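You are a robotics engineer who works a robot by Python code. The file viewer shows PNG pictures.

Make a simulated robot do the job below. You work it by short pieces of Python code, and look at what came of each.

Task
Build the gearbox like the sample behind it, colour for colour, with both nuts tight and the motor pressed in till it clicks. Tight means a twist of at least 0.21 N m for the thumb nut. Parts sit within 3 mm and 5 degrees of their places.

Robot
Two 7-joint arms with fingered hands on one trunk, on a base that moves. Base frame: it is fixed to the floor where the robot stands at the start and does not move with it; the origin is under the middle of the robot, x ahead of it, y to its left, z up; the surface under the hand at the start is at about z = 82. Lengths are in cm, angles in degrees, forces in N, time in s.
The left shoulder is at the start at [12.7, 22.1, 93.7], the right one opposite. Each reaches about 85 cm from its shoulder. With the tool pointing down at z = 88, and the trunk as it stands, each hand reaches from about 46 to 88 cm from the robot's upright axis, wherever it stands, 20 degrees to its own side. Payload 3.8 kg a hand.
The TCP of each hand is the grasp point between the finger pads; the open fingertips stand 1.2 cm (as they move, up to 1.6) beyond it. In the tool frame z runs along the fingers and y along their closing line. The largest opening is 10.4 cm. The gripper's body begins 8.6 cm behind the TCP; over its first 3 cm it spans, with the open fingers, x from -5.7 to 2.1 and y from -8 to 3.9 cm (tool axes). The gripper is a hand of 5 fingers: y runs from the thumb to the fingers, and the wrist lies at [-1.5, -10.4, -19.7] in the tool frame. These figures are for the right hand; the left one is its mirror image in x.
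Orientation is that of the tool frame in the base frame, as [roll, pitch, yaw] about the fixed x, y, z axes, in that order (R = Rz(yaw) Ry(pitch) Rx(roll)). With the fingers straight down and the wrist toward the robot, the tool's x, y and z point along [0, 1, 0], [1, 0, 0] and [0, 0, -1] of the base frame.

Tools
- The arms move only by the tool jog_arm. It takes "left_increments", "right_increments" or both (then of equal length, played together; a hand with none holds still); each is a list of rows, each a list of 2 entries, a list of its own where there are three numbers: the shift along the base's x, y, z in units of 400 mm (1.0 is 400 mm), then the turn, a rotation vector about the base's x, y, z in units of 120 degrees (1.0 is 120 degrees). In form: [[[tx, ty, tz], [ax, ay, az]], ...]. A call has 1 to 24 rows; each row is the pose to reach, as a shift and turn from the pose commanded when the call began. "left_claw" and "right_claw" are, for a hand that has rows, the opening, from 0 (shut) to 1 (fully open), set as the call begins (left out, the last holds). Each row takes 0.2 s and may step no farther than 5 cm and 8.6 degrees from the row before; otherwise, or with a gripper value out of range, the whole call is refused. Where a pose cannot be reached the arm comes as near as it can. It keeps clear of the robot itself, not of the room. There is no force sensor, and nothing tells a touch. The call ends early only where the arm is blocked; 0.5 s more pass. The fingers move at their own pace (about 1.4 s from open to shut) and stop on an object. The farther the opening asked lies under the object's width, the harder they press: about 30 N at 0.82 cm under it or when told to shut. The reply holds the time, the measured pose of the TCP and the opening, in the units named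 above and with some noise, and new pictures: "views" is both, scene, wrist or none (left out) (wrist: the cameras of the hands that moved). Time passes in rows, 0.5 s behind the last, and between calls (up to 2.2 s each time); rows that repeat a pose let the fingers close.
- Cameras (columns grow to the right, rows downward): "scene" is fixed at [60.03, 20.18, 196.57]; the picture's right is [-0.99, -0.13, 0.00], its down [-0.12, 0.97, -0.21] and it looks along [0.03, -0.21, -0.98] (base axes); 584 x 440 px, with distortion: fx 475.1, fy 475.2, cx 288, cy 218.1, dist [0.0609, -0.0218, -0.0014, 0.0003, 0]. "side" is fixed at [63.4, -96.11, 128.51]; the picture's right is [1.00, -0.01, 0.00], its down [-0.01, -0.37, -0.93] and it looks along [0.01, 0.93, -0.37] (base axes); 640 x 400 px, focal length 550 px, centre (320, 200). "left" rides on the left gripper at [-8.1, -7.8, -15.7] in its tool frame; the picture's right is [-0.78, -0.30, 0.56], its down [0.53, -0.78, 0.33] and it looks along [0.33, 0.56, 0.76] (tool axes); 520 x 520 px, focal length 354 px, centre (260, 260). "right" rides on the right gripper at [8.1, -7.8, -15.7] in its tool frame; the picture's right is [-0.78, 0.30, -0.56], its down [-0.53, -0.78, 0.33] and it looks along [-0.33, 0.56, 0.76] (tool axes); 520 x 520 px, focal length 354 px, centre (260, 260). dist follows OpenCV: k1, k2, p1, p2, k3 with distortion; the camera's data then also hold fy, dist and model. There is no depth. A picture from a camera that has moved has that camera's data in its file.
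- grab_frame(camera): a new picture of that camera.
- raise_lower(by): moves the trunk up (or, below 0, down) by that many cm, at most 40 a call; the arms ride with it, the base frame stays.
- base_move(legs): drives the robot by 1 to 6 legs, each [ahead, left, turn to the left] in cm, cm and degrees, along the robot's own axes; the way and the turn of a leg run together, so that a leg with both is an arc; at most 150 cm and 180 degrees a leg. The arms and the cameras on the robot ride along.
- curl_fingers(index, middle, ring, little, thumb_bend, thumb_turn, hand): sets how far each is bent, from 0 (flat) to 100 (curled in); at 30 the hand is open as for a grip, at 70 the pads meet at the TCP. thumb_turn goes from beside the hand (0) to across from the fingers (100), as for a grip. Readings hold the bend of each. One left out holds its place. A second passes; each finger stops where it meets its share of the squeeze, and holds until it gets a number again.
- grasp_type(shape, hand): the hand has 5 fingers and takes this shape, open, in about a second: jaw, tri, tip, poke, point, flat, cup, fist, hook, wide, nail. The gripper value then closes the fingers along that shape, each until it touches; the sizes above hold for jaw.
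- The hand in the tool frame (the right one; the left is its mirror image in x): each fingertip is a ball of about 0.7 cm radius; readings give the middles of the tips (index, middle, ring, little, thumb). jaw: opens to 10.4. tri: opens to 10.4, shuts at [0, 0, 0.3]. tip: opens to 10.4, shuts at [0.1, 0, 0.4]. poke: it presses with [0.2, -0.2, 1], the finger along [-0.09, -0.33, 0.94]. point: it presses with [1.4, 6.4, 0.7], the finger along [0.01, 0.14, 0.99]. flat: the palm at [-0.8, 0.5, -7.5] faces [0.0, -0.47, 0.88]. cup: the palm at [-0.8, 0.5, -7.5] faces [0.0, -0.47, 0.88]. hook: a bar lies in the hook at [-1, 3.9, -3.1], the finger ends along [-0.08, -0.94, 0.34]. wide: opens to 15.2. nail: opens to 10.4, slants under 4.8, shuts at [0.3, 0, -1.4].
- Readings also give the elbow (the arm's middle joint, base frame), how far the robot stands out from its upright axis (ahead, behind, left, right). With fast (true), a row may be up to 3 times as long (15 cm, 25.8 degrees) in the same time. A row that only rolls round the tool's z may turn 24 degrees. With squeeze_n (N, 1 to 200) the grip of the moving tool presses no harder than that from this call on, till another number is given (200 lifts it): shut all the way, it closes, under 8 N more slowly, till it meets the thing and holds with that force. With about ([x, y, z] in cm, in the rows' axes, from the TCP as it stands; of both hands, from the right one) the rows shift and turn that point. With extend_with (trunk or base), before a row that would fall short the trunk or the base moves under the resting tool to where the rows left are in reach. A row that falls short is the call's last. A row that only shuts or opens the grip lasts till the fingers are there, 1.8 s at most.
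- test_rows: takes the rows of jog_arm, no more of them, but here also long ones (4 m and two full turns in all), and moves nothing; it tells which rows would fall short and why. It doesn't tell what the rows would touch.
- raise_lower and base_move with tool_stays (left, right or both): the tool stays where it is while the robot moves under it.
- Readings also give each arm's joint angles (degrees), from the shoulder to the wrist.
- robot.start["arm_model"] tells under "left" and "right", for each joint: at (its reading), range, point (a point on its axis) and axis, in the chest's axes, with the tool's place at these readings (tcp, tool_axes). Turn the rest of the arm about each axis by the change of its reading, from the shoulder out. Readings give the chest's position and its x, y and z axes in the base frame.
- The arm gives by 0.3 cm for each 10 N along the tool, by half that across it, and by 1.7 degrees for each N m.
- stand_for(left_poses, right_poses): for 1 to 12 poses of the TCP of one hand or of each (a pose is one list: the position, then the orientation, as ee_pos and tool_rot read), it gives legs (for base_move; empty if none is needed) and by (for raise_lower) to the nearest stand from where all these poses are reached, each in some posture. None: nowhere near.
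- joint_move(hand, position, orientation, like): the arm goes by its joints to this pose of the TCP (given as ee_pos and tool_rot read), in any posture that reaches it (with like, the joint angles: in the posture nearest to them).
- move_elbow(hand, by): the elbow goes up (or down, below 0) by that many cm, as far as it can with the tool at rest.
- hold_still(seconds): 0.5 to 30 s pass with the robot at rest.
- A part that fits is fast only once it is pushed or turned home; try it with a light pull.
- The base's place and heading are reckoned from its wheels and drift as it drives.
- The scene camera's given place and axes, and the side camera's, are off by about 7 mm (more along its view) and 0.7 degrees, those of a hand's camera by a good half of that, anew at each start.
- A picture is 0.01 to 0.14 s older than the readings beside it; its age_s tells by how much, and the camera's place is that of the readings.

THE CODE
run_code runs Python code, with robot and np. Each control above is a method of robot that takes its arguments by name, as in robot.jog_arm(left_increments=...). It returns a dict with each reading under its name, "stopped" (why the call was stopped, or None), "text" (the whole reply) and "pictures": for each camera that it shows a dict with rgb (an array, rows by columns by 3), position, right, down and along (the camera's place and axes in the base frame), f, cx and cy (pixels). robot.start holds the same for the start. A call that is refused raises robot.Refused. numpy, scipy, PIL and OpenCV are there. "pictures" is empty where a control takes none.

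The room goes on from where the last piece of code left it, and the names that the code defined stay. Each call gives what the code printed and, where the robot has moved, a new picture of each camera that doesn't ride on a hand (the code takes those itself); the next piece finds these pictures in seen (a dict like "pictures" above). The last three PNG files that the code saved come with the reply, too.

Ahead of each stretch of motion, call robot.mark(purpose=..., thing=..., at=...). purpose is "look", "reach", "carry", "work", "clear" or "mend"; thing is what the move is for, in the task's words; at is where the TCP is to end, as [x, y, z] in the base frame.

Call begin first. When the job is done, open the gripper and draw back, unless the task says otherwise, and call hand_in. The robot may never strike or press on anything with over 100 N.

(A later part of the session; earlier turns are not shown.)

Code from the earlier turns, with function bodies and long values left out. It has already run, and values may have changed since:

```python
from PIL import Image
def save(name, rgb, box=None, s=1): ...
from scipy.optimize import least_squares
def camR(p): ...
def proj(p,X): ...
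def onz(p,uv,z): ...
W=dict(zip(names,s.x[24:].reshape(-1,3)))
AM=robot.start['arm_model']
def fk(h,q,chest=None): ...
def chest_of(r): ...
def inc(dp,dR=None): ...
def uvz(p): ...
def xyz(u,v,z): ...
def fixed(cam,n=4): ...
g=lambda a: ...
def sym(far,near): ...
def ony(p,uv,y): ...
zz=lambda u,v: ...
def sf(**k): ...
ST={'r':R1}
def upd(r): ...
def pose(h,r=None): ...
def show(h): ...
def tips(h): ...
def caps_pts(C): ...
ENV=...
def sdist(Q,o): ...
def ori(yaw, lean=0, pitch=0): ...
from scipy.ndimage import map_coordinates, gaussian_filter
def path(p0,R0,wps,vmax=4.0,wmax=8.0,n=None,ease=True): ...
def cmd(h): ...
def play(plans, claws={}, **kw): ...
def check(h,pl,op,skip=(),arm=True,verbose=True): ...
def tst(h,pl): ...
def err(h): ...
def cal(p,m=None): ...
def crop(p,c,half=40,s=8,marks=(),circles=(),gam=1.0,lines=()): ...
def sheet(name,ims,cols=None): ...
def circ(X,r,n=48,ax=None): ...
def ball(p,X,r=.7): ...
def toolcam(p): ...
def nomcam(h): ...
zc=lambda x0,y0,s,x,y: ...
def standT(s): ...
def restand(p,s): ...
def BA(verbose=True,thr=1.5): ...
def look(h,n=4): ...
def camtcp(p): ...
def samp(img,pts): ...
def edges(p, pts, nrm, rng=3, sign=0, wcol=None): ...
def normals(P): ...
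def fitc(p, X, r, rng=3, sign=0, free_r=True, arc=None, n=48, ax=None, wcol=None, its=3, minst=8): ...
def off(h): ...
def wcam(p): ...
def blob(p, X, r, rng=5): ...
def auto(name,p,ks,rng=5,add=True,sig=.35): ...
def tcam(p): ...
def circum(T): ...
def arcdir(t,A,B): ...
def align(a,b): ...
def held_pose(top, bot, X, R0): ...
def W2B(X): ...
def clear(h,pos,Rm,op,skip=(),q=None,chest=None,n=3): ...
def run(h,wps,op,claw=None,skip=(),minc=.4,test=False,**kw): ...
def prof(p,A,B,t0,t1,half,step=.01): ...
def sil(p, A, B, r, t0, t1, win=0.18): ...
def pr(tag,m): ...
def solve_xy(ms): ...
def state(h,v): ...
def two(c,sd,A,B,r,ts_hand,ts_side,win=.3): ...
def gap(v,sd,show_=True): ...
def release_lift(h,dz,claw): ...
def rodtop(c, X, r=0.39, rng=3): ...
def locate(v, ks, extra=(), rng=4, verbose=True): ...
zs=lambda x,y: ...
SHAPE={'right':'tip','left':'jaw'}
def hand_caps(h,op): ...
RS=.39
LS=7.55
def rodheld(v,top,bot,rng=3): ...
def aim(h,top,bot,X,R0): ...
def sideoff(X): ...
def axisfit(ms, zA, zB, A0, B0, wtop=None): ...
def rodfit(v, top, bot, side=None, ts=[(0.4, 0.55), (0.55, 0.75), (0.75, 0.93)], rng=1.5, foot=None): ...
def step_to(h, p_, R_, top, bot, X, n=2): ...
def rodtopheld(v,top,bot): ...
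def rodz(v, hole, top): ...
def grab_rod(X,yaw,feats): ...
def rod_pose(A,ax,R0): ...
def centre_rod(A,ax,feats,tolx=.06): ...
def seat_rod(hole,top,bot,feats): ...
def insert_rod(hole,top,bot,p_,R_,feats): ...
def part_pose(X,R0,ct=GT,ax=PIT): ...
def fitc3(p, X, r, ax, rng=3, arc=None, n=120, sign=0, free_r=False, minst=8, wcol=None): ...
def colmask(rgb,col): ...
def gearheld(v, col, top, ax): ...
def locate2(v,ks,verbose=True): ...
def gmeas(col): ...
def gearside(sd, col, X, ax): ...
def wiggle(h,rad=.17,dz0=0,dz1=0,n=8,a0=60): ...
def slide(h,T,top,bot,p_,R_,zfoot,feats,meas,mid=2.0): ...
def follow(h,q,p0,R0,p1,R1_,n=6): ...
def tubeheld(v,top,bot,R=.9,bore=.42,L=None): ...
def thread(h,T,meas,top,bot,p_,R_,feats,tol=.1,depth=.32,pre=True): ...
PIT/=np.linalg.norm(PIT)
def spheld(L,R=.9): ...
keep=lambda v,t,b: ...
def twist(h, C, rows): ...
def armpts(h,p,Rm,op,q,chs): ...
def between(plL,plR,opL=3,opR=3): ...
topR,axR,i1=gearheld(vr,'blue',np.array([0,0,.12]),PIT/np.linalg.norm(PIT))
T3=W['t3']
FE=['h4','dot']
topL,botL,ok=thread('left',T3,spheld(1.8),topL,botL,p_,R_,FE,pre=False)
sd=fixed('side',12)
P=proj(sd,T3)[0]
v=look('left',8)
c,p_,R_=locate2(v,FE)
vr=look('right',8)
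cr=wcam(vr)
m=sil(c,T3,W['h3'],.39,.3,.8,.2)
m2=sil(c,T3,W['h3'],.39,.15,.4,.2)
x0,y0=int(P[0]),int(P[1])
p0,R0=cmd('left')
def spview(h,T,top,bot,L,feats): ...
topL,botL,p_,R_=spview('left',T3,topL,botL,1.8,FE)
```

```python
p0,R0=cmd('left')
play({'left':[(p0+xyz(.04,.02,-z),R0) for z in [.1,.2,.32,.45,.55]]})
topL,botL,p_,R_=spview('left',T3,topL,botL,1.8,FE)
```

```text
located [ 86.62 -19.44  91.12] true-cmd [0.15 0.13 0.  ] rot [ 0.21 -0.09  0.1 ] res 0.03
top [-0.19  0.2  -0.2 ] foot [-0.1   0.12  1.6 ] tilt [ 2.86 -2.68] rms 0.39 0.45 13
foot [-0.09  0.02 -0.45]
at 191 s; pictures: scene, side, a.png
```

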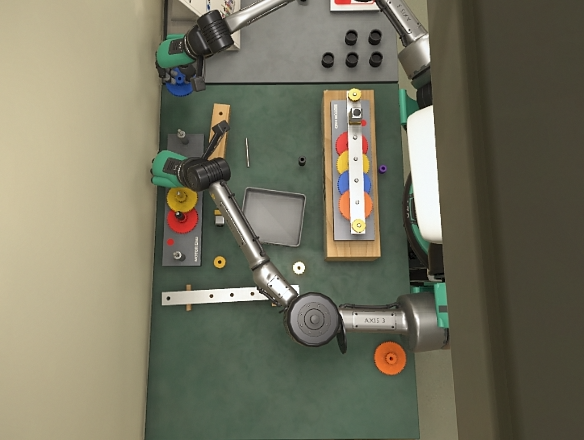

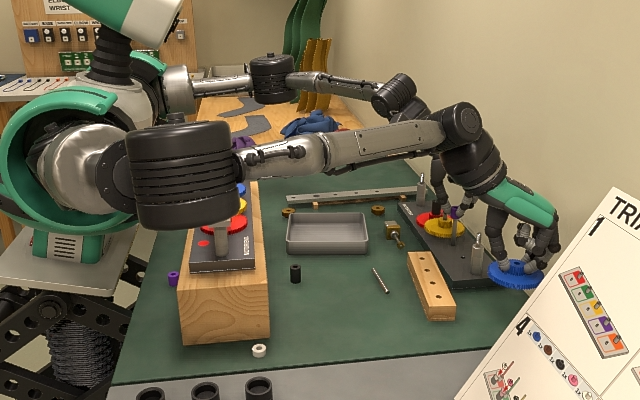

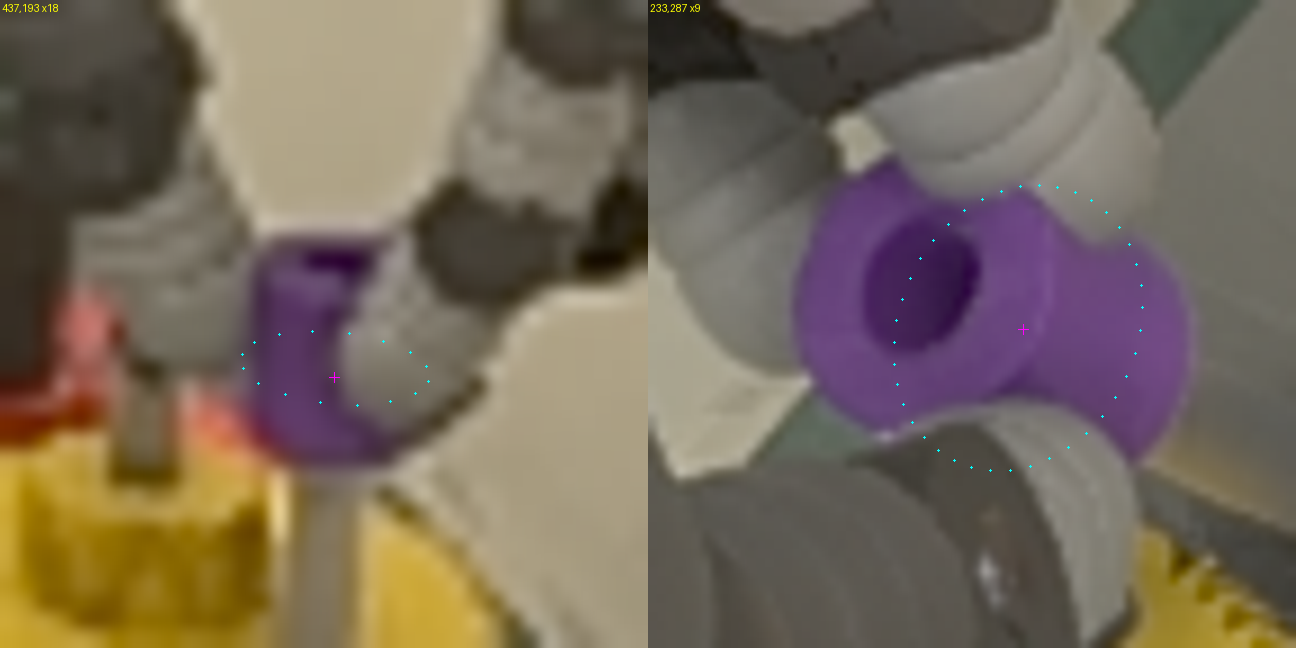

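```python
botL=topL+PIT/np.linalg.norm(PIT)*1.8+[.05,-.05,0]
ok=slide('left',T3,topL,botL,p_,R_,84.85,FE,keep,mid=2.2); print(ok); show('left')
```

```text
located [ 86.77 -19.44  88.97] true-cmd [0.15 0.12 0.05] rot [-0.15 -0.04  0.12] res 0.04
foot [ 0.   -0.02 -2.61]
located [ 86.76 -19.47  86.52] true-cmd [0.15 0.09 0.08] rot [-0.1   0.02  0.21] res 0.09
foot over plate [-0.01 -0.05  1.07]
True
left t 193.3 uvz [ 86.78 -19.55  86.4 ] rot [176.4, 1.9, 75.6] open 0.57 elbow uvz [ 57.88  14.1  106.75] q [106.2, 6.3, -94.0, 66.9, 65.8, -55.9, 48.2]
at 193 s; pictures: scene, side, a.png
```

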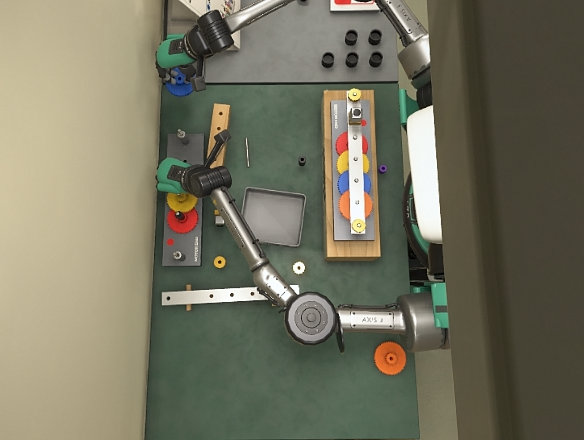

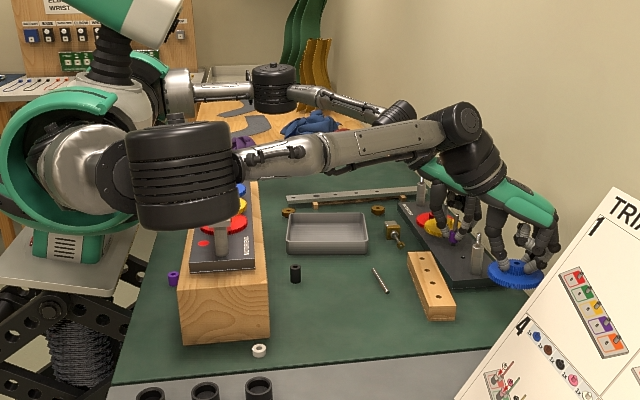

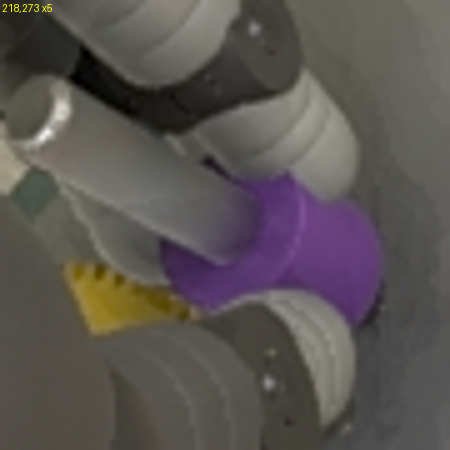

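```python
robot.mark(purpose='clear',thing='purple spacer',at=(cmd('left')[0]+[0,0,6]).tolist())
play({'left':[cmd('left')]},{'left':.27},squeeze_n=8); tips('left')
v=look('left'); c,p_,R_=locate2(v,['h4','dot','t3'])
H=W['h3']
sheet('a.png',[crop(c,proj(c,H+[0,0,2.5])[0],60,6,[proj(c,T3)[0]],[proj(c,circ(H+[0,0,1.8],.9,30)),proj(c,circ(H,.9,30))],.6)])
ENV['u3']=(86.88,-19.65,.9,80,85.68)
```

```text
[[-0.75, 2.13, 0.43], [0.85, 2.12, 0.37], [2.48, -0.71, -5.58], [3.62, -0.81, -6.36], [0.11, -2.16, 0.16]] [59.0, 60.0, 96.0, 97.0, 58.0, 100.0]
located [ 86.75 -19.49  86.43] true-cmd [ 0.14  0.07 -0.  ] rot [-0.06 -0.01  0.28] res 0.4
at 195 s; pictures: scene, side, a.png
```

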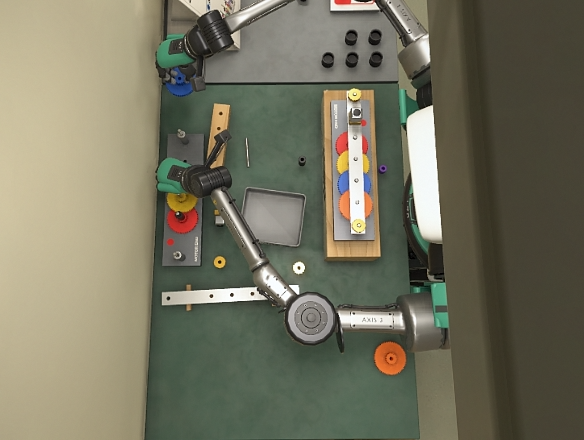

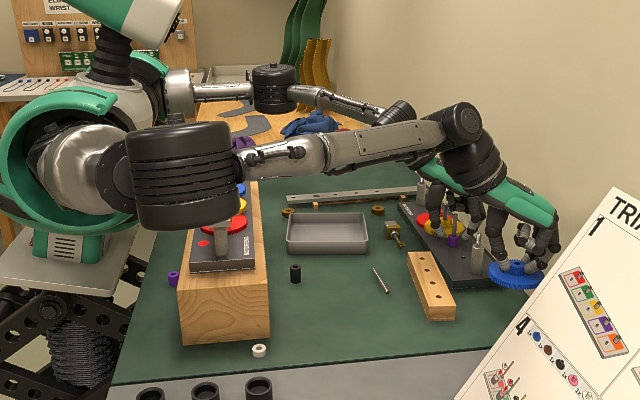

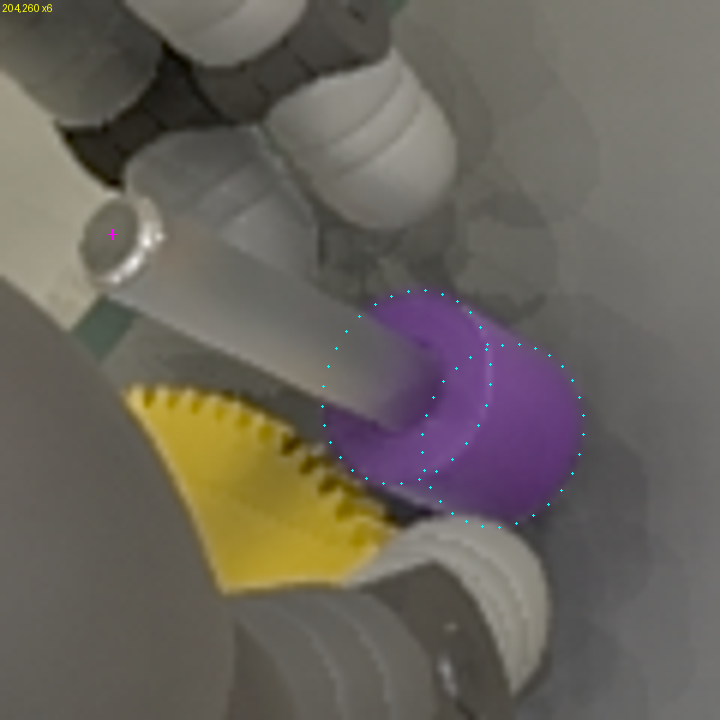

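```python
print(AM['left']['range'],AM['right']['range'])
chs=chest_of(ST['r'])
ENV['g3']=(86.88,-19.65,3.7,85.6,86.35); ENV['p3']=(86.88,-19.65,1.3,80,87.67)
SH=dict(SHAPE); SHAPE['left']='nail'; SHAPE['right']='nail'
NP=np.array([.3,0,-1.4])
for h,sg in [('left',-1),('right',1)]:
    q0=np.array(ST['r'][h+'_joint angles']); p0,R0=cmd(h)
    for al in [20,30,40]:
        Rp=ori(0,sg*al); P=xyz(71.4,-25.2 if h=='left' else -29.2,82.6); pp=P-Rp@(NP*[sg,1,1])
        q,e=follow(h,q0,p0,R0,pp,Rp)
        print(h,'alpha',al,'pick',np.round(q),round(e,2),clear(h,pp,Rp,1.8,('lying','table'),q,chs))
        for yaw in ([-110,-90,-70,-50,-30,0] if h=='left' else [90,60,45,30,15,0]):
            Ri=ori(yaw,-sg*(90-al)); pi=W['h4']+[0,0,5.0]-Ri@(NP*[sg,1,1])
            q2,e2=follow(h,q,pp,Rp,pi,Ri,8)
            print('    ins',yaw,np.round(q2),round(e2,2),clear(h,pi,Ri,1.8,(),q2,chs))
SHAPE.update(SH); ENV.pop('g3'); ENV.pop('p3')
```

```text
[[-66.0, 170.0], [-23.0, 147.0], [-147.0, 147.0], [2.0, 144.0], [-164.0, 164.0], [-115.0, 115.0], [-172.0, 172.0]] [[-66.0, 170.0], [-23.0, 147.0], [-147.0, 147.0], [2.0, 144.0], [-164.0, 164.0], [-115.0, 115.0], [-172.0, 172.0]]
left alpha 20 pick [ 98.  10. -95.  99.  43. -70. 105.] 0.0 [(0.05, 'holder', 'middle'), (0.79, 'tray', 'little'), (3.98, 'motor', 'ring')]
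    ins -110 [ 107.   13. -110.   77.  -24.   -4.   45.] 0.0 [(-0.56, 'tray', 'cam'), (0.12, 't3', 'thumb'), (0.78, 'p3', 'thumb')]
    ins -90 [ 120.    2. -126.   82.    2.  -31.   46.] 0.0 [(-0.56, 'tray', 'cam'), (0.89, 'p3', 'thumb'), (0.97, 'studB', 'middle')]
    ins -70 [ 121.   -9. -126.   77.   24.  -51.   40.] 0.0 [(0.37, 'postB', 'index'), (0.39, 'studB', 'middle'), (0.98, 'p3', 'thumb')]
    ins -50 [ 115.  -21. -123.   59.   37.  -67.   33.] 0.0 [(-0.22, 'studB', 'middle'), (-0.02, 'postB', 'index'), (0.78, 'p3', 'thumb')]
    ins -30 [ 91. -23. -90.  46.   4. -86.  17.] 2.95 [(-1.8, 'sbridge', 'elbow'), (-1.33, 'snutB', 'elbow'), (-1.01, 'studB', 'index')]
    ins 0 [  94.  -23.  -90.   45.   11. -105.   27.] 11.02 [(-1.28, 'sbridge', 'elbow'), (-0.97, 'snutB', 'elbow'), (0.11, 'holder', 'cam')]
left alpha 30 pick [ 92.  15. -92. 103.  36. -63. 110.] 0.0 [(-0.21, 'tray', 'little'), (0.05, 'holder', 'middle'), (3.45, 'motor', 'ring')]
    ins -110 [ 117.    8. -120.   73.    3.    3.   37.] 0.0 [(0.09, 't3', 'thumb'), (0.97, 'p3', 'thumb'), (1.29, 'postB', 'index')]
    ins -90 [ 122.    2. -124.   79.   23.  -22.   33.] 0.0 [(0.83, 'studB', 'middle'), (0.93, 'p3', 'thumb'), (0.95, 't3', 'thumb')]
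    ins -70 [ 119.   -5. -119.   75.   34.  -46.   31.] 0.0 [(0.46, 'studB', 'middle'), (0.58, 'postB', 'index'), (0.91, 'p3', 'thumb')]
    ins -50 [ 114.  -16. -116.   61.   41.  -64.   30.] 0.0 [(-0.11, 'studB', 'index'), (0.35, 'postB', 'index'), (0.66, 'p3', 'thumb')]
    ins -30 [ 95. -23. -90.  45.  15. -83.  21.] 2.04 [(-1.22, 'studB', 'index'), (-0.93, 'sbridge', 'elbow'), (-0.71, 'snutB', 'elbow')]
    ins 0 [  97.  -23.  -90.   44.   20. -101.   34.] 9.59 [(-0.43, 'sbridge', 'elbow'), (-0.32, 'snutB', 'elbow'), (0.83, 'studB', 'index')]
left alpha 40 pick [ 84.  20. -89. 105.  28. -56. 113.] 0.0 [(-1.05, 'tray', 'little'), (0.05, 'holder', 'middle'), (2.88, 'motor', 'middle')]
    ins -110 [ 126.   -1. -134.   66.   22.   15.   39.] 0.0 [(0.1, 't3', 'thumb'), (1.03, 'g3', 'thumb'), (1.03, 'p3', 'thumb')]
    ins -90 [ 127.   -2. -130.   74.   55.  -12.   16.] 0.0 [(0.73, 'studB', 'middle'), (0.89, 't3', 'thumb'), (0.95, 'g3', 'thumb')]
    ins -70 [ 117.   -3. -113.   72.   46.  -42.   20.] 0.0 [(0.55, 'studB', 'index'), (0.77, 'postB', 'index'), (0.86, 'p3', 'thumb')]
    ins -50 [ 112.  -13. -109.   61.   46.  -61.   27.] 0.0 [(-0.03, 'studB', 'index'), (0.64, 'p3', 'thumb'), (0.71, 'postB', 'index')]
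    ins -30 [ 99. -23. -90.  42.  26. -80.  24.] 1.06 [(-0.5, 'studB', 'index'), (0.03, 'sbridge', 'elbow'), (0.06, 'snutB', 'elbow')]
    ins 0 [100. -23. -90.  42.  29. -97.  40.] 7.96 [(0.33, 'snutB', 'elbow'), (0.36, 'sbridge', 'elbow'), (0.82, 'g3', 'index')]
right alpha 20 pick [ 119.   78. -119.  126. -120.   40. -112.] 0.0 [(0.05, 'holder', 'middle'), (6.55, 'sbridge', 'forearm'), (6.71, 'splate', 'forearm')]
    ins 90 [ 124.   55. -125.  103. -164.    4. -172.] 3.2 [(0.78, 'p3', 'index'), (0.84, 't3', 'middle'), (1.05, 'postB', 'thumb')]
    ins 60 [ 105.   51. -101.  110. -164.   49. -172.] 3.01 [(-0.11, 't3', 'index'), (0.62, 'p3', 'index'), (1.46, 'postB', 'thumb')]
    ins 45 [ 127.   31. -133.  108. -164.   66. -137.] 0.0 [(-0.64, 't3', 'index'), (-0.44, 'tray', 'cam'), (0.69, 'p3', 'index')]
    ins 30 [ 126.   21. -131.  100. -151.   79. -135.] 0.0 [(-1.12, 't3', 'index'), (-0.56, 'tray', 'cam'), (0.84, 'p3', 'index')]
    ins 15 [ 123.   12. -131.   88. -138.   88. -134.] 0.0 [(-0.48, 'tray', 'cam'), (-0.36, 't3', 'index'), (0.64, 'motor', 'cam')]
    ins 0 [ 120.    3. -130.   72. -127.   95. -134.] 0.0 [(-0.45, 'motor', 'cam'), (0.16, 't2', 'index'), (0.77, 't3', 'index')]
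right alpha 30 pick [ 117.   81. -119.  124. -111.   30. -118.] 0.0 [(0.05, 'holder', 'middle'), (6.01, 'block', 'forearm'), (6.66, 'splate', 'wrist')]
    ins 90 [ 128.   53. -131.  102. -158.    0. -172.] 0.0 [(0.77, 'p3', 'index'), (0.77, 't3', 'middle'), (1.07, 'postB', 'thumb')]
    ins 60 [ 124.   46. -125.  109. -162.   43. -152.] 0.0 [(-0.09, 't3', 'index'), (0.85, 'p3', 'index'), (1.36, 'g3', 'index')]
    ins 45 [ 126.   36. -126.  107. -156.   60. -143.] 0.0 [(-0.56, 't3', 'index'), (1.0, 'p3', 'index'), (1.36, 'postB', 'thumb')]
    ins 30 [ 126.   26. -127.  100. -145.   73. -136.] 0.0 [(-0.59, 't3', 'index'), (1.22, 'p3', 'index'), (1.5, 'postB', 'thumb')]
    ins 15 [ 125.   16. -127.   90. -134.   83. -132.] 0.0 [(-0.01, 't3', 'index'), (1.57, 'p3', 'index'), (1.61, 't2', 'index')]
    ins 0 [ 122.    8. -127.   76. -124.   91. -131.] 0.0 [(1.0, 't3', 'index'), (1.63, 't2', 'index'), (2.05, 'p3', 'index')]
right alpha 40 pick [ 115.   83. -120.  121.  -95.   20. -130.] 0.0 [(0.05, 'holder', 'middle'), (5.32, 'block', 'wrist'), (6.8, 'plate', 'middle')]
    ins 90 [ 140.   43. -146.   97. -164.   -8. -149.] 0.0 [(0.73, 'p3', 'index'), (0.73, 't3', 'middle'), (0.82, 'g3', 'index')]
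    ins 60 [ 125.   47. -122.  106. -144.   37. -162.] 0.0 [(-0.05, 't3', 'index'), (1.03, 'p3', 'index'), (1.06, 'g3', 'index')]
    ins 45 [ 126.   39. -123.  105. -144.   53. -148.] 0.0 [(-0.19, 't3', 'index'), (1.24, 'p3', 'index'), (1.39, 'g3', 'index')]
    ins 30 [ 127.   30. -124.  100. -138.   66. -138.] 0.0 [(0.09, 't3', 'index'), (1.59, 'g3', 'index'), (1.61, 'p3', 'index')]
    ins 15 [ 126.   21. -124.   91. -130.   77. -132.] 0.0 [(0.67, 't3', 'index'), (1.84, 'g3', 'index'), (1.98, 'postB', 'thumb')]
    ins 0 [ 124.   13. -125.   79. -121.   86. -128.] 0.0 [(1.48, 't3', 'index'), (2.16, 'g3', 'index'), (2.47, 'postB', 'thumb')]
at 195 s; pictures: none, as the robot has not moved
```

```python
vr=look('right',6); topR,axR,i1=gearheld(vr,'blue',topR,axR); botR=topR+2*axR
pT,RT=aim('right',topR,botR,T3+[0,0,.8],ori(-10))
p0,R0=cmd('right')
plR=[(p0,R0)]*5+path(p0,R0,[(xyz(86,-37,95),R0),(xyz(86.3,-23,94.8),RT),(pT+[0,0,.5],RT),(pT,RT)],vmax=3.5)
p0,R0=cmd('left')
for hv in [xyz(70.5,-22,90),xyz(70,-16,92),xyz(69,-10,93),xyz(68,-6,93)]:
    plL=path(p0,R0,[(p0+[0,0,3],R0),(p0+xyz(-.3,0,6.3),R0),(xyz(80,-17,94),ori(-14,-8)),(hv,ori(0,-27))],vmax=3.2)
    print(uvz(hv)); check('left',plL,2.8); between(plL+[plL[-1]]*8,plR+[(pT-[0,0,5.2],RT)])
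check('right',plR,2); print(len(plR),len(plL))
```

```text
hub [-0.05  0.11  0.12] tilt [ 0.8  -3.81] edge [-1.85  0.79] n 123 bore r 0.424
[ 70.5 -22.   90. ]
rows 9 ik err 0.0 q end [105.  21. -89. 111.  51. -69. 106.] worst [(0.89, 't3', 'index', 0), (1.41, 't3', 'middle', 1), (2.3, 't3', 'middle', 2)]
between arms (2.3, 'index', 'wrist', 12)
[ 70. -16.  92.]
rows 9 ik err 0.0 q end [106.  33. -87. 120.  55. -69. 103.] worst [(0.89, 't3', 'index', 0), (1.25, 't3', 'middle', 1), (2.26, 't3', 'middle', 2)]
between arms (3.4, 'index', 'wrist', 12)
[ 69. -10.  93.]
rows 10 ik err 0.0 q end [107.  46. -86. 128.  59. -67.  98.] worst [(0.89, 't3', 'index', 0), (1.23, 't3', 'middle', 1), (2.24, 't3', 'middle', 2)]
between arms (5.1, 'cam', 'cam', 1)
[68. -6. 93.]
rows 11 ik err 0.0 q end [107.  55. -86. 133.  61. -64.  94.] worst [(0.89, 't3', 'index', 0), (1.26, 't3', 'middle', 1), (2.25, 't3', 'middle', 2)]
between arms (5.1, 'cam', 'cam', 1)
rows 12 ik err 0.0 q end [ 127.   31. -111.   90. -110.   68. -106.] worst [(2.28, 't3', 'thumb', 11), (2.71, 'wall', 'middle', 0), (2.71, 'wall', 'middle', 1)]
12 11
at 195 s; pictures: none, as the robot has not moved
```

```python
p0,R0=cmd('left'); hv=xyz(69,-16,90.5)
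plL=path(p0,R0,[(p0+[0,0,3],R0),(p0+xyz(-.3,0,6.3),R0),(xyz(80,-17,94),ori(-14,-8)),(hv,ori(0,-27))],vmax=2.8)
check('left',plL,2.8); between(plL+[plL[-1]]*8,plR+[(pT-[0,0,5.2],RT)])
robot.mark(purpose='carry',thing='blue gear',at=pT.tolist())
play({'left':plL,'right':plR}); show('left'); show('right')
v=look('right'); c,p_,R_=locate2(v,['dot','t1','t2','studA'])
topR,botR,im=gmeas('blue')(v,topR,botR); print('foot',uvz(p_+R_@botR-T3))
sheet('a.png',[Image.fromarray(v['rgb'].astype(np.uint8)),im])
vl=look('left'); save('b.png',vl['rgb'])
```

```text
rows 11 ik err 0.0 q end [105.  33. -89. 122.  52. -69. 105.] worst [(0.89, 't3', 'index', 0), (0.93, 't3', 'middle', 1), (2.12, 't3', 'middle', 2)]
between arms (4.8, 'index', 'wrist', 12)
left t 197.7 uvz [ 69.06 -16.04  90.42] rot [180.0, 27.0, 97.3] open 2.99 elbow uvz [ 54.47  26.8  106.95] q [105.4, 33.1, -89.0, 121.3, 52.3, -68.1, 104.8]
right t 197.7 uvz [ 86.8  -19.67  92.86] rot [176.6, 1.0, 87.4] open 1.57 elbow uvz [ 53.31 -43.37 115.81] q [127.0, 30.8, -111.0, 89.2, -109.7, 67.7, -105.8]
skip t1 0.25 [-0.02  0.    0.  ]
skip dot 0.84 0.67 21
located [ 86.86 -19.61  92.9 ] true-cmd [ 0.19  0.09 -0.07] rot [-0.23  0.16  0.1 ] res 0.15
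hub [-0.06  0.11  0.12] tilt [ 0.71 -3.47] edge [-1.97  0.81] n 118 bore r 0.425
foot [ 0.11 -0.03  0.8 ]
at 198 s; pictures: scene, side, a.png, b.png
```

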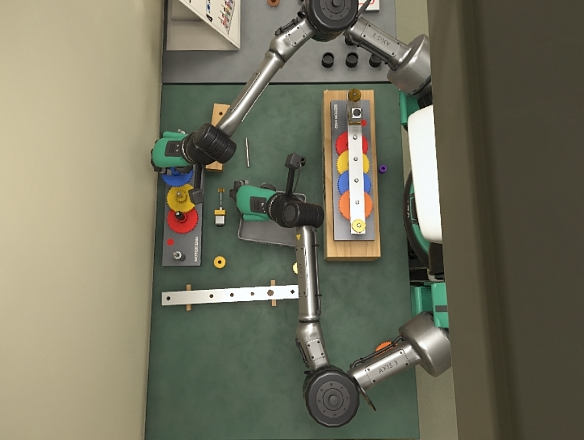

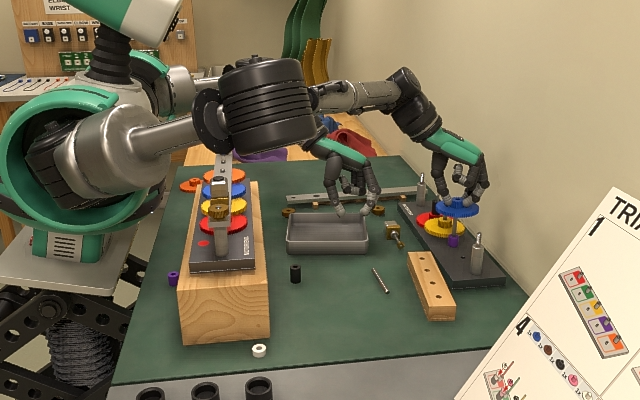

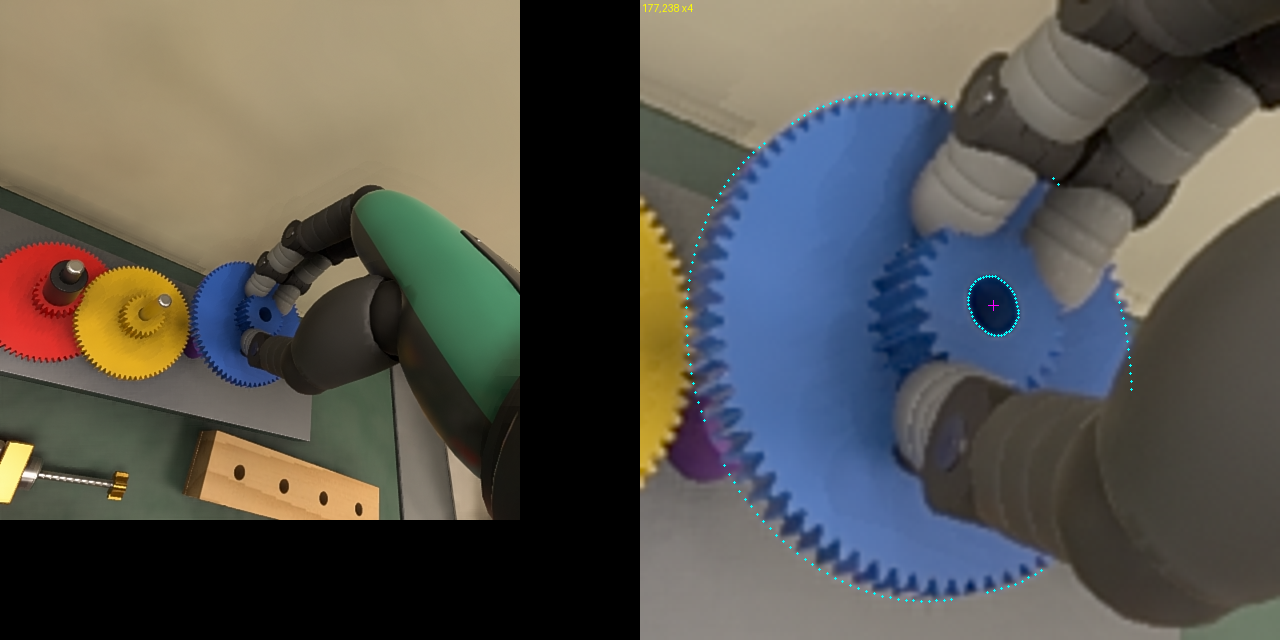

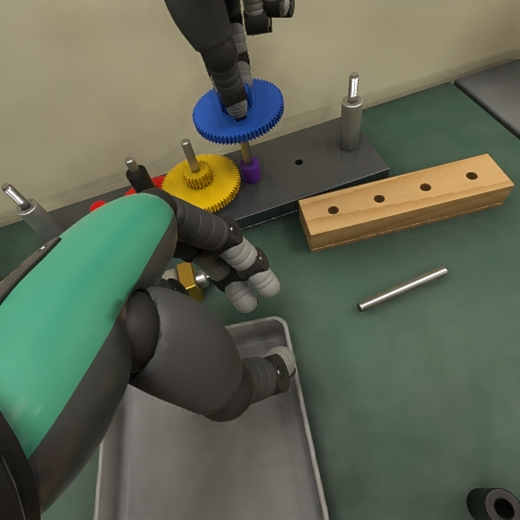

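```python
FR=['t1','t2','studA']
tg=step_to('right',p_,R_,topR,botR,T3+[0,0,.22]); play({'right':path(*cmd('right'),[tg],n=2)})
v=look('right',6); c,p_,R_=locate2(v,FR); topR,botR,im=gmeas('blue')(v,topR,botR); B=p_+R_@botR; print('foot',uvz(B-T3))
vl=look('left',6); cl,pl_,Rl_=locate2(vl,['h4','studB','t2','t1'])
a_=R_@(botR-topR)/2
def wheel_in(cl,B,a_,col,gam=.7):
    Mk=np.clip(colmask(cl['rgb'],col),-1,1)
    def outline(B,a_):
        Pa,Pb=proj(cl,circ(B-a_*.67,3.7,180,a_)),proj(cl,circ(B,3.7,180,a_)); N=normals(Pa); near=((Pb-Pa)*N).sum(1)>0
        return np.where(near[:,None],Pb,Pa),N
    P,N=outline(B,a_); s=np.arange(-5,5.01,.25); L=P[:,None]+s[None,:,None]*N[:,None]
    I=map_coordinates(Mk,[L[...,1],L[...,0]],order=1,mode='nearest'); ok=(I[:,:5].min(1)>0)&(I[:,-5:].max(1)<0)
    d=np.array([s[np.nonzero(I[i]>0)[0].max()] if ok[i] else 0 for i in range(len(P))]); Ept=P+d[:,None]*N
    rt=camR(cl)
    def fn(x):
        Q,_=outline(B+x[0]*cl['right']+x[1]*cl['down'],a_); return ((Ept-Q)*N).sum(1)[ok]-x[2]
    s_=least_squares(fn,[0,0,0],loss='soft_l1',f_scale=.5); print('second view: shift',uvz(s_.x[0]*cl['right']),uvz(s_.x[1]*cl['down']),'edge',s_.x[2],ok.sum())
    return crop(cl,proj(cl,B)[0],55,6,[],[P],gam)
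sheet('a.png',[im,wheel_in(cl,B,a_,'blue')])
```

```text
skip studA nan [0. 0. 0.]
located [ 86.66 -19.57  92.31] true-cmd [ 0.08  0.1  -0.09] rot [-0.03 -0.02 -0.08] res 0.04
hub [-0.02  0.11  0.12] tilt [ 0.64 -3.2 ] edge [-2.03  0.95] n 123 bore r 0.421
foot [-0.09  0.06  0.2 ]
skip t1 0.22 [-0.72 -0.22  0.  ]
located [ 69.02 -16.03  90.55] true-cmd [ 0.02 -0.03  0.05] rot [-0.01 -0.21 -0.06] res 1.39
second view: shift [-0.   -0.02 -0.  ] [ 0.05 -0.02  0.03] edge -0.955914105870754 153
at 198 s; pictures: scene, side, a.png
```

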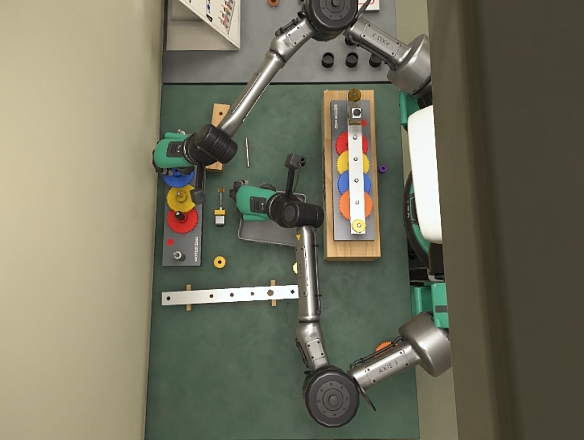

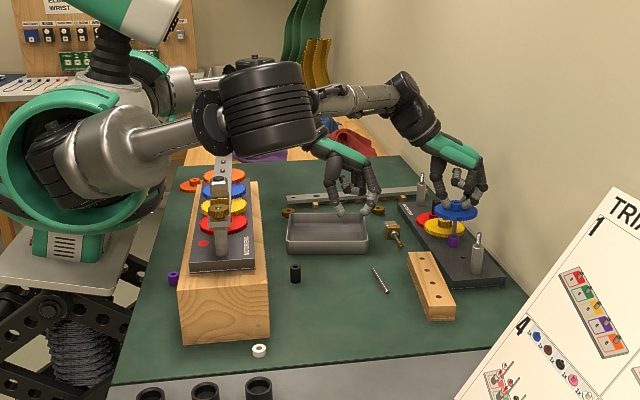

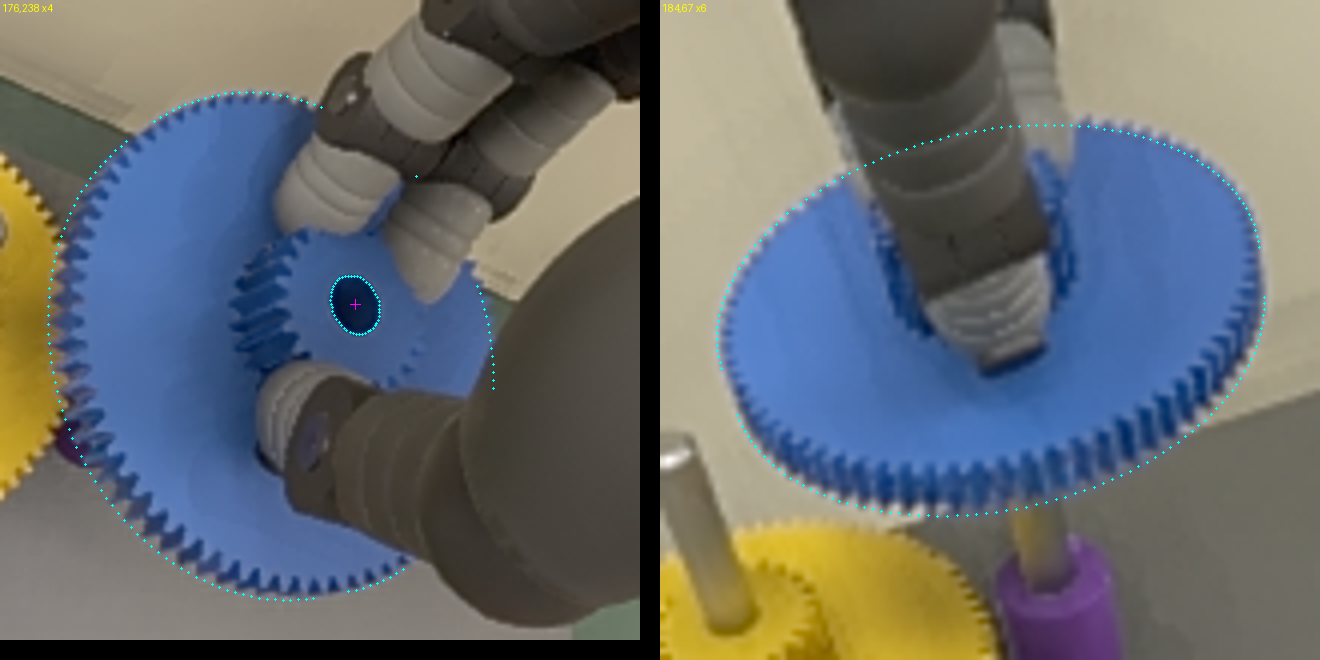

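```python
FR=['t1','t2']
topR,botR,ok=thread('right',T3,gmeas('blue'),topR,botR,p_,R_,FR,tol=.13,pre=False); print(ok)
```

```text
foot [-0.09  0.06  0.2 ]
located [ 86.72 -19.68  91.79] true-cmd [ 0.1   0.03 -0.09] rot [ 0.05  0.   -0.13] res 0.11
hub [-0.    0.12  0.12] tilt [ 0.83 -3.65] edge [-2.24  1.17] n 122 bore r 0.421
foot [-0.03 -0.02 -0.32]
True
at 200 s; pictures: scene, side, a.png
```

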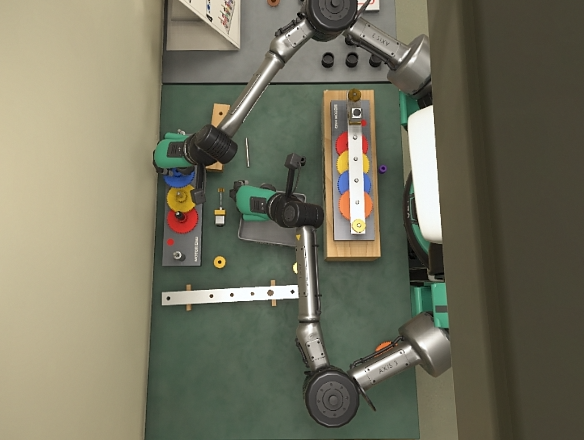

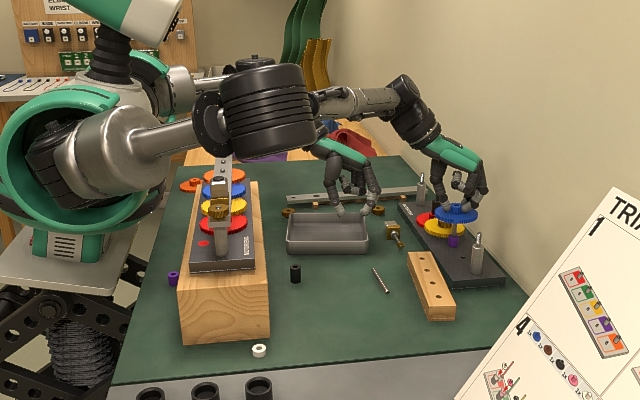

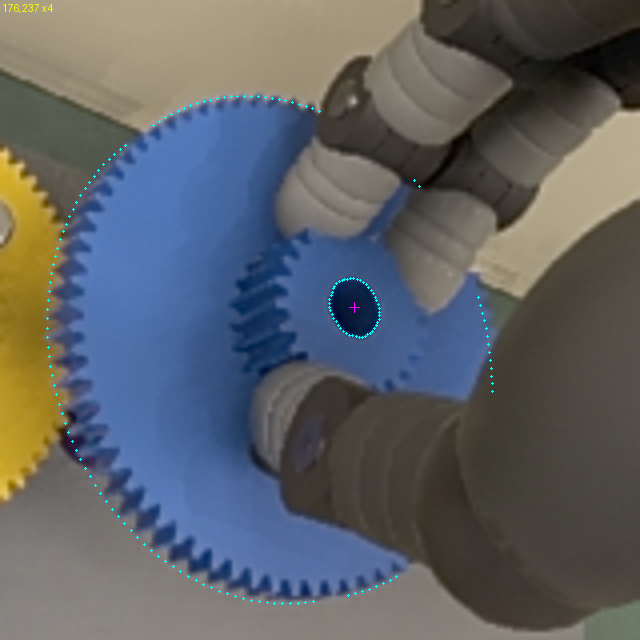

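```python
ok=slide('right',T3,topR,botR,*ST['last'],86.92,FR,keep,mid=3.0); print(ok)
if ok:
    p_,R_=ST['last']; C=cmd('right')[0]+(T3-p_)*[1,1,0]
    robot.mark(purpose='work',thing='blue gear',at=(cmd('right')[0]-[0,0,1.25]).tolist())
    twist('right',C,[(-.15,0),(-.3,2),(-.38,4),(-.45,6),(-.5,4)])
    v=look('right'); c,p_,R_=locate2(v,FR); print('foot over plate',(p_+R_@botR)[2]-83.86)
    vl=look('left',6); cl,pl_,Rl_=locate2(vl,['studB','t2']); B=p_+R_@botR
    sheet('a.png',[crop(c,proj(c,T3*[1,1,0]+xyz(0,2,86.5))[0],70,4,[],[],.7),wheel_in(cl,B,R_@(botR-topR)/2,'blue')])
```

```text
skip t2 0.31 [-0.07 -0.01  0.  ]
located [ 86.85 -19.63  89.03] true-cmd [ 0.2   0.04 -0.09] rot [ 0.    0.02 -0.19] res 0.01
foot [ 0.1   0.01 -3.08]
True
skip t2 0.32 [-0.04  0.03  0.  ]
located [ 86.68 -19.68  88.46] true-cmd [ 0.03 -0.01 -0.16] rot [-0.18  0.22 -0.03] res 0.01
foot over plate 2.486065338587437
skip studB 0.1 [-0.35  0.1   0.  ]
skip t2 0.16 [-0.7  -0.08  0.  ]
located [ 69.09 -16.04  90.49] true-cmd [ 0.09 -0.04 -0.01] rot [ 0.08 -0.23 -0.17] res None
second view: shift [-0.03 -0.1  -0.01] [ 0.05 -0.02  0.03] edge -0.6790736768552129 151
at 202 s; pictures: scene, side, a.png
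```

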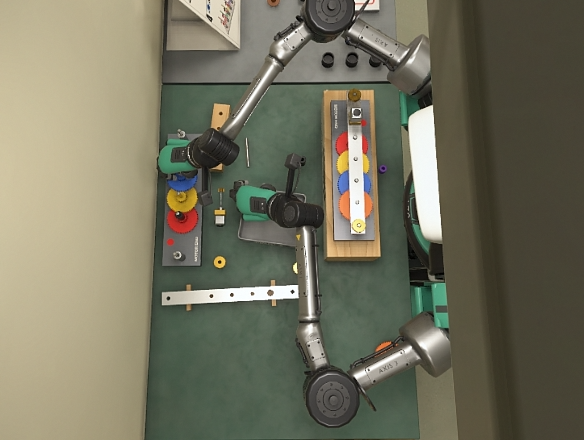

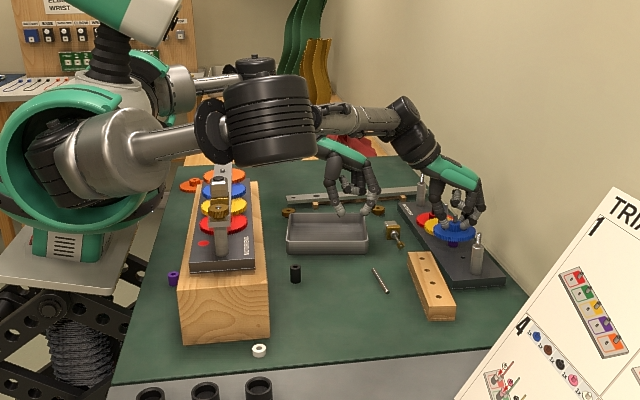

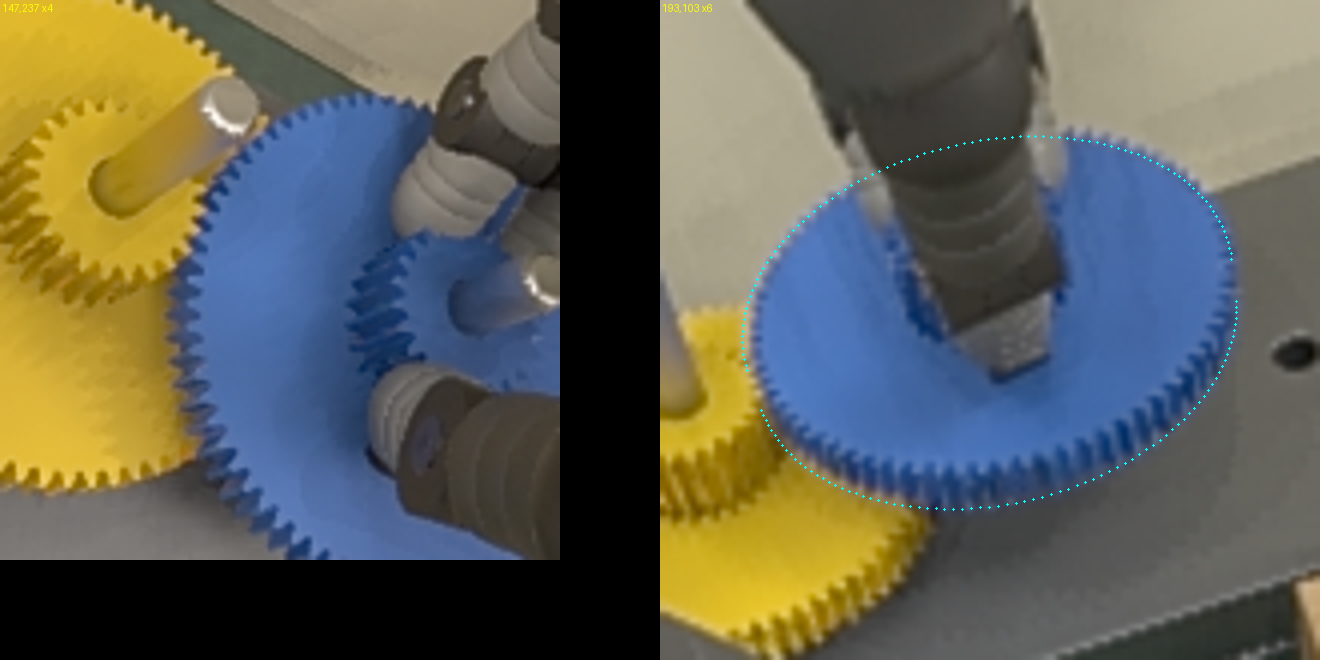

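```python
p0,R0=cmd('right')
play({'right':[(p0+[0,0,-z],R0) for z in [.25,.5,.68]]})
v=look('right'); c,p_,R_=locate2(v,FR); print('foot over plate',(p_+R_@botR)[2]-83.86)
robot.mark(purpose='clear',thing='blue gear',at=(p0+[0,0,5]).tolist())
play({'right':[cmd('right')]},{'right':.36})
v=look('right',6); c,p_,R_=locate2(v,FR+['t3'])
vl=look('left',6); cl,pl_,Rl_=locate2(vl,['h4']); B=W['h3']*[1,1,0]+[0,0,85.67]
sheet('a.png',[crop(c,proj(c,B+[0,0,1])[0],80,4,[],[proj(c,circ(B+[0,0,.67],3.7,90)),proj(c,circ(B+[0,0,2],1.3,30))],.7),wheel_in(cl,B,np.array([0,0,-1.]),'blue')])
ENV['g3']=(86.88,-19.65,3.7,85.6,86.35); ENV['p3']=(86.88,-19.65,1.3,80,87.67)
```

```text
located [ 86.59 -19.56  87.95] true-cmd [-0.06  0.11  0.01] rot [-0.15  0.17 -0.05] res 0.19
foot over plate 1.9733427188083823
skip t3 0.77 [-0.23  0.07  0.  ]
located [ 86.62 -19.57  87.86] true-cmd [-0.03  0.1  -0.08] rot [-0.16  0.2  -0.06] res 0.12
located [ 69.09 -15.98  90.48] true-cmd [ 0.09  0.02 -0.02] rot [ 0.1  -0.24 -0.16] res 0.02
second view: shift [-0.01 -0.04 -0.01] [ 0.02 -0.01  0.02] edge -0.39245295288643345 158
at 205 s; pictures: scene, side, a.png
```

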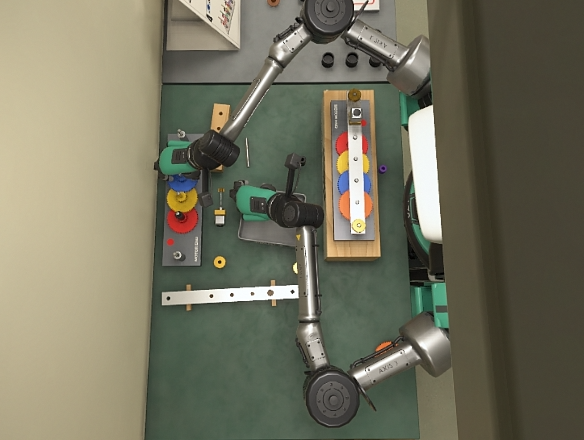

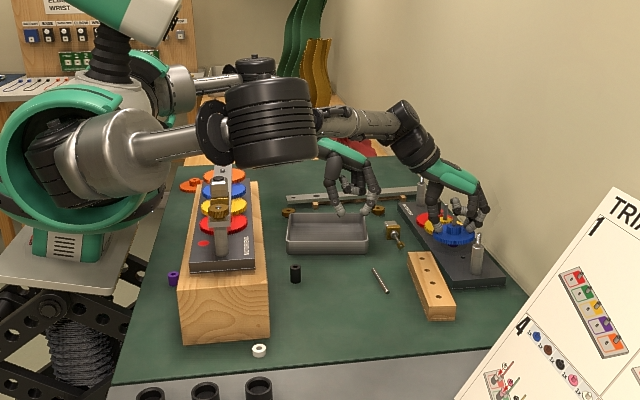

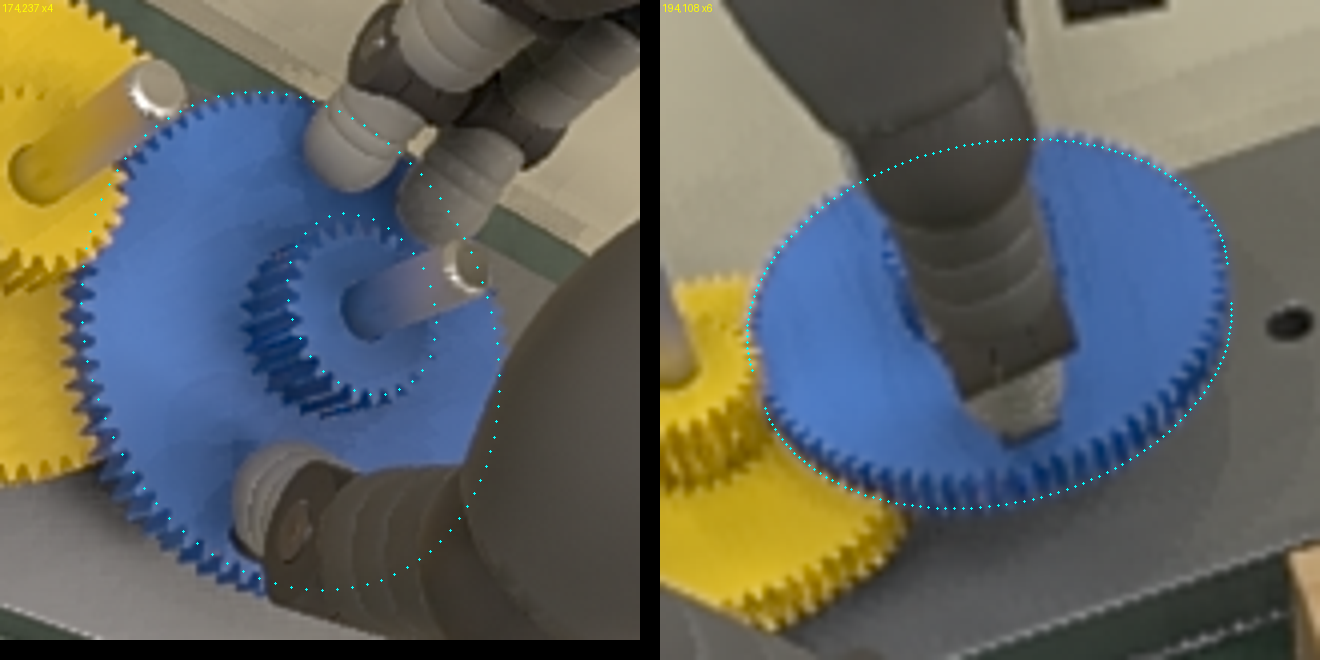

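```python
chs=chest_of(ST['r']); q0=np.array(ST['r']['right_joint angles']); p0,R0=cmd('right')
Xw=xyz(51.2,-42.6,82.75)
qm,e=follow('right',q0,p0,R0,xyz(66,-46,97),ori(-40)); print(np.round(qm),e)
res=[]
for yaw in range(-170,31,15):
    for lean in [-25,-15,0,15,25]:
        for pitch in [-15,0,15]:
            Rg=ori(yaw,lean,pitch); pg=Xw-Rg@np.array([0,0,.5])
            c0=clear('right',pg,Rg,2.8,('wh2','table'))[0]
            if c0[0]<.4: continue
            q,e=follow('right',qm,xyz(66,-46,97),ori(-40),pg,Rg,4)
            if e>.05: continue
            cc=clear('right',pg,Rg,2.8,('wh2','table'),q,chs)[0]; J=fk('right',q,chs)[2]
            res.append((abs(lean)+abs(pitch),yaw,lean,pitch,cc,np.round(q).astype(int).tolist(),np.round(uvz(J[3])).tolist(),np.round(uvz(J[5])).tolist()))
for r_ in sorted(res)[:40]: print(r_)
```

```text
[ 146.   88. -112.  130. -113.   98. -104.] 0.00016115632218188767
(25, -170, -25, 0, (0.76, 'block', 'little'), [149, 87, -144, 115, -60, 111, 12], [32.0, -60.0, 107.0], [63.0, -48.0, 102.0])
(25, -155, -25, 0, (0.58, 'block', 'little'), [148, 80, -144, 116, -62, 112, 1], [35.0, -59.0, 109.0], [64.0, -45.0, 102.0])
(25, -140, -25, 0, (0.43, 'block', 'little'), [147, 75, -145, 118, -67, 113, -9], [37.0, -58.0, 111.0], [64.0, -41.0, 102.0])
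(25, -125, -25, 0, (0.4, 'block', 'little'), [145, 71, -144, 122, -73, 113, -19], [39.0, -58.0, 112.0], [63.0, -38.0, 102.0])
(30, -140, -15, 15, (0.54, 'block', 'little'), [149, 95, -137, 130, -80, 114, -3], [30.0, -60.0, 104.0], [58.0, -43.0, 105.0])
(30, -125, -15, 15, (0.96, 'block', 'thumb'), [149, 93, -137, 132, -84, 115, -16], [31.0, -60.0, 105.0], [58.0, -41.0, 105.0])
(30, -110, -15, 15, (0.6, 'block', 'thumb'), [143, 91, -132, 134, -89, 115, -29], [31.0, -60.0, 106.0], [57.0, -40.0, 105.0])
(30, -5, 15, 15, (1.09, 'cups', 'little'), [138, 133, -117, 143, -99, 81, -158], [14.0, -54.0, 95.0], [46.0, -49.0, 104.0])
(30, 25, 15, -15, (0.91, 'cups', 'little'), [37, 141, -74, 140, -143, -31, -123], [21.0, -51.0, 126.0], [40.0, -54.0, 99.0])
(40, -170, -25, -15, (0.43, 'block', 'little'), [142, 70, -147, 106, -50, 113, 6], [39.0, -58.0, 111.0], [67.0, -46.0, 99.0])
(40, -170, -25, 15, (0.89, 'block', 'little'), [144, 104, -130, 124, -68, 110, 14], [26.0, -60.0, 102.0], [57.0, -50.0, 104.0])
(40, -155, -25, 15, (1.27, 'block', 'little'), [143, 98, -131, 123, -70, 112, 2], [28.0, -60.0, 104.0], [59.0, -48.0, 104.0])
(40, -140, -25, 15, (0.97, 'cups', 'index'), [146, 93, -136, 123, -73, 113, -10], [31.0, -60.0, 105.0], [60.0, -46.0, 104.0])
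(40, -125, -25, 15, (0.7, 'cups', 'index'), [146, 88, -137, 124, -76, 114, -22], [32.0, -60.0, 107.0], [61.0, -43.0, 104.0])
(40, -110, -25, 15, (0.7, 'cups', 'middle'), [144, 84, -136, 126, -81, 114, -33], [34.0, -60.0, 108.0], [60.0, -41.0, 104.0])
at 205 s; pictures: none, as the robot has not moved
```

```python
print(RS,LS)
vl=look('left',8); cl,pl_,Rl_=locate2(vl,['h4'])
A=onz(cl,(362,306),82.25); B=onz(cl,(445,272),82.25); print(uvz(A),uvz(B),np.linalg.norm(A-B))
sheet('a.png',[crop(cl,(403,289),(60,35),10,[proj(cl,A)[0],proj(cl,B)[0]],[proj(cl,circ(A,.39,20,B-A)),proj(cl,circ(B,.39,20,B-A))],.7)])
```

```text
0.39 7.55
located [ 69.09 -15.98  90.48] true-cmd [ 0.09  0.02 -0.02] rot [ 0.1  -0.24 -0.16] res 0.02
[ 71.38 -23.63  82.25] [ 71.7  -30.81  82.25] 7.18634942730447
at 205 s; pictures: a.png
```

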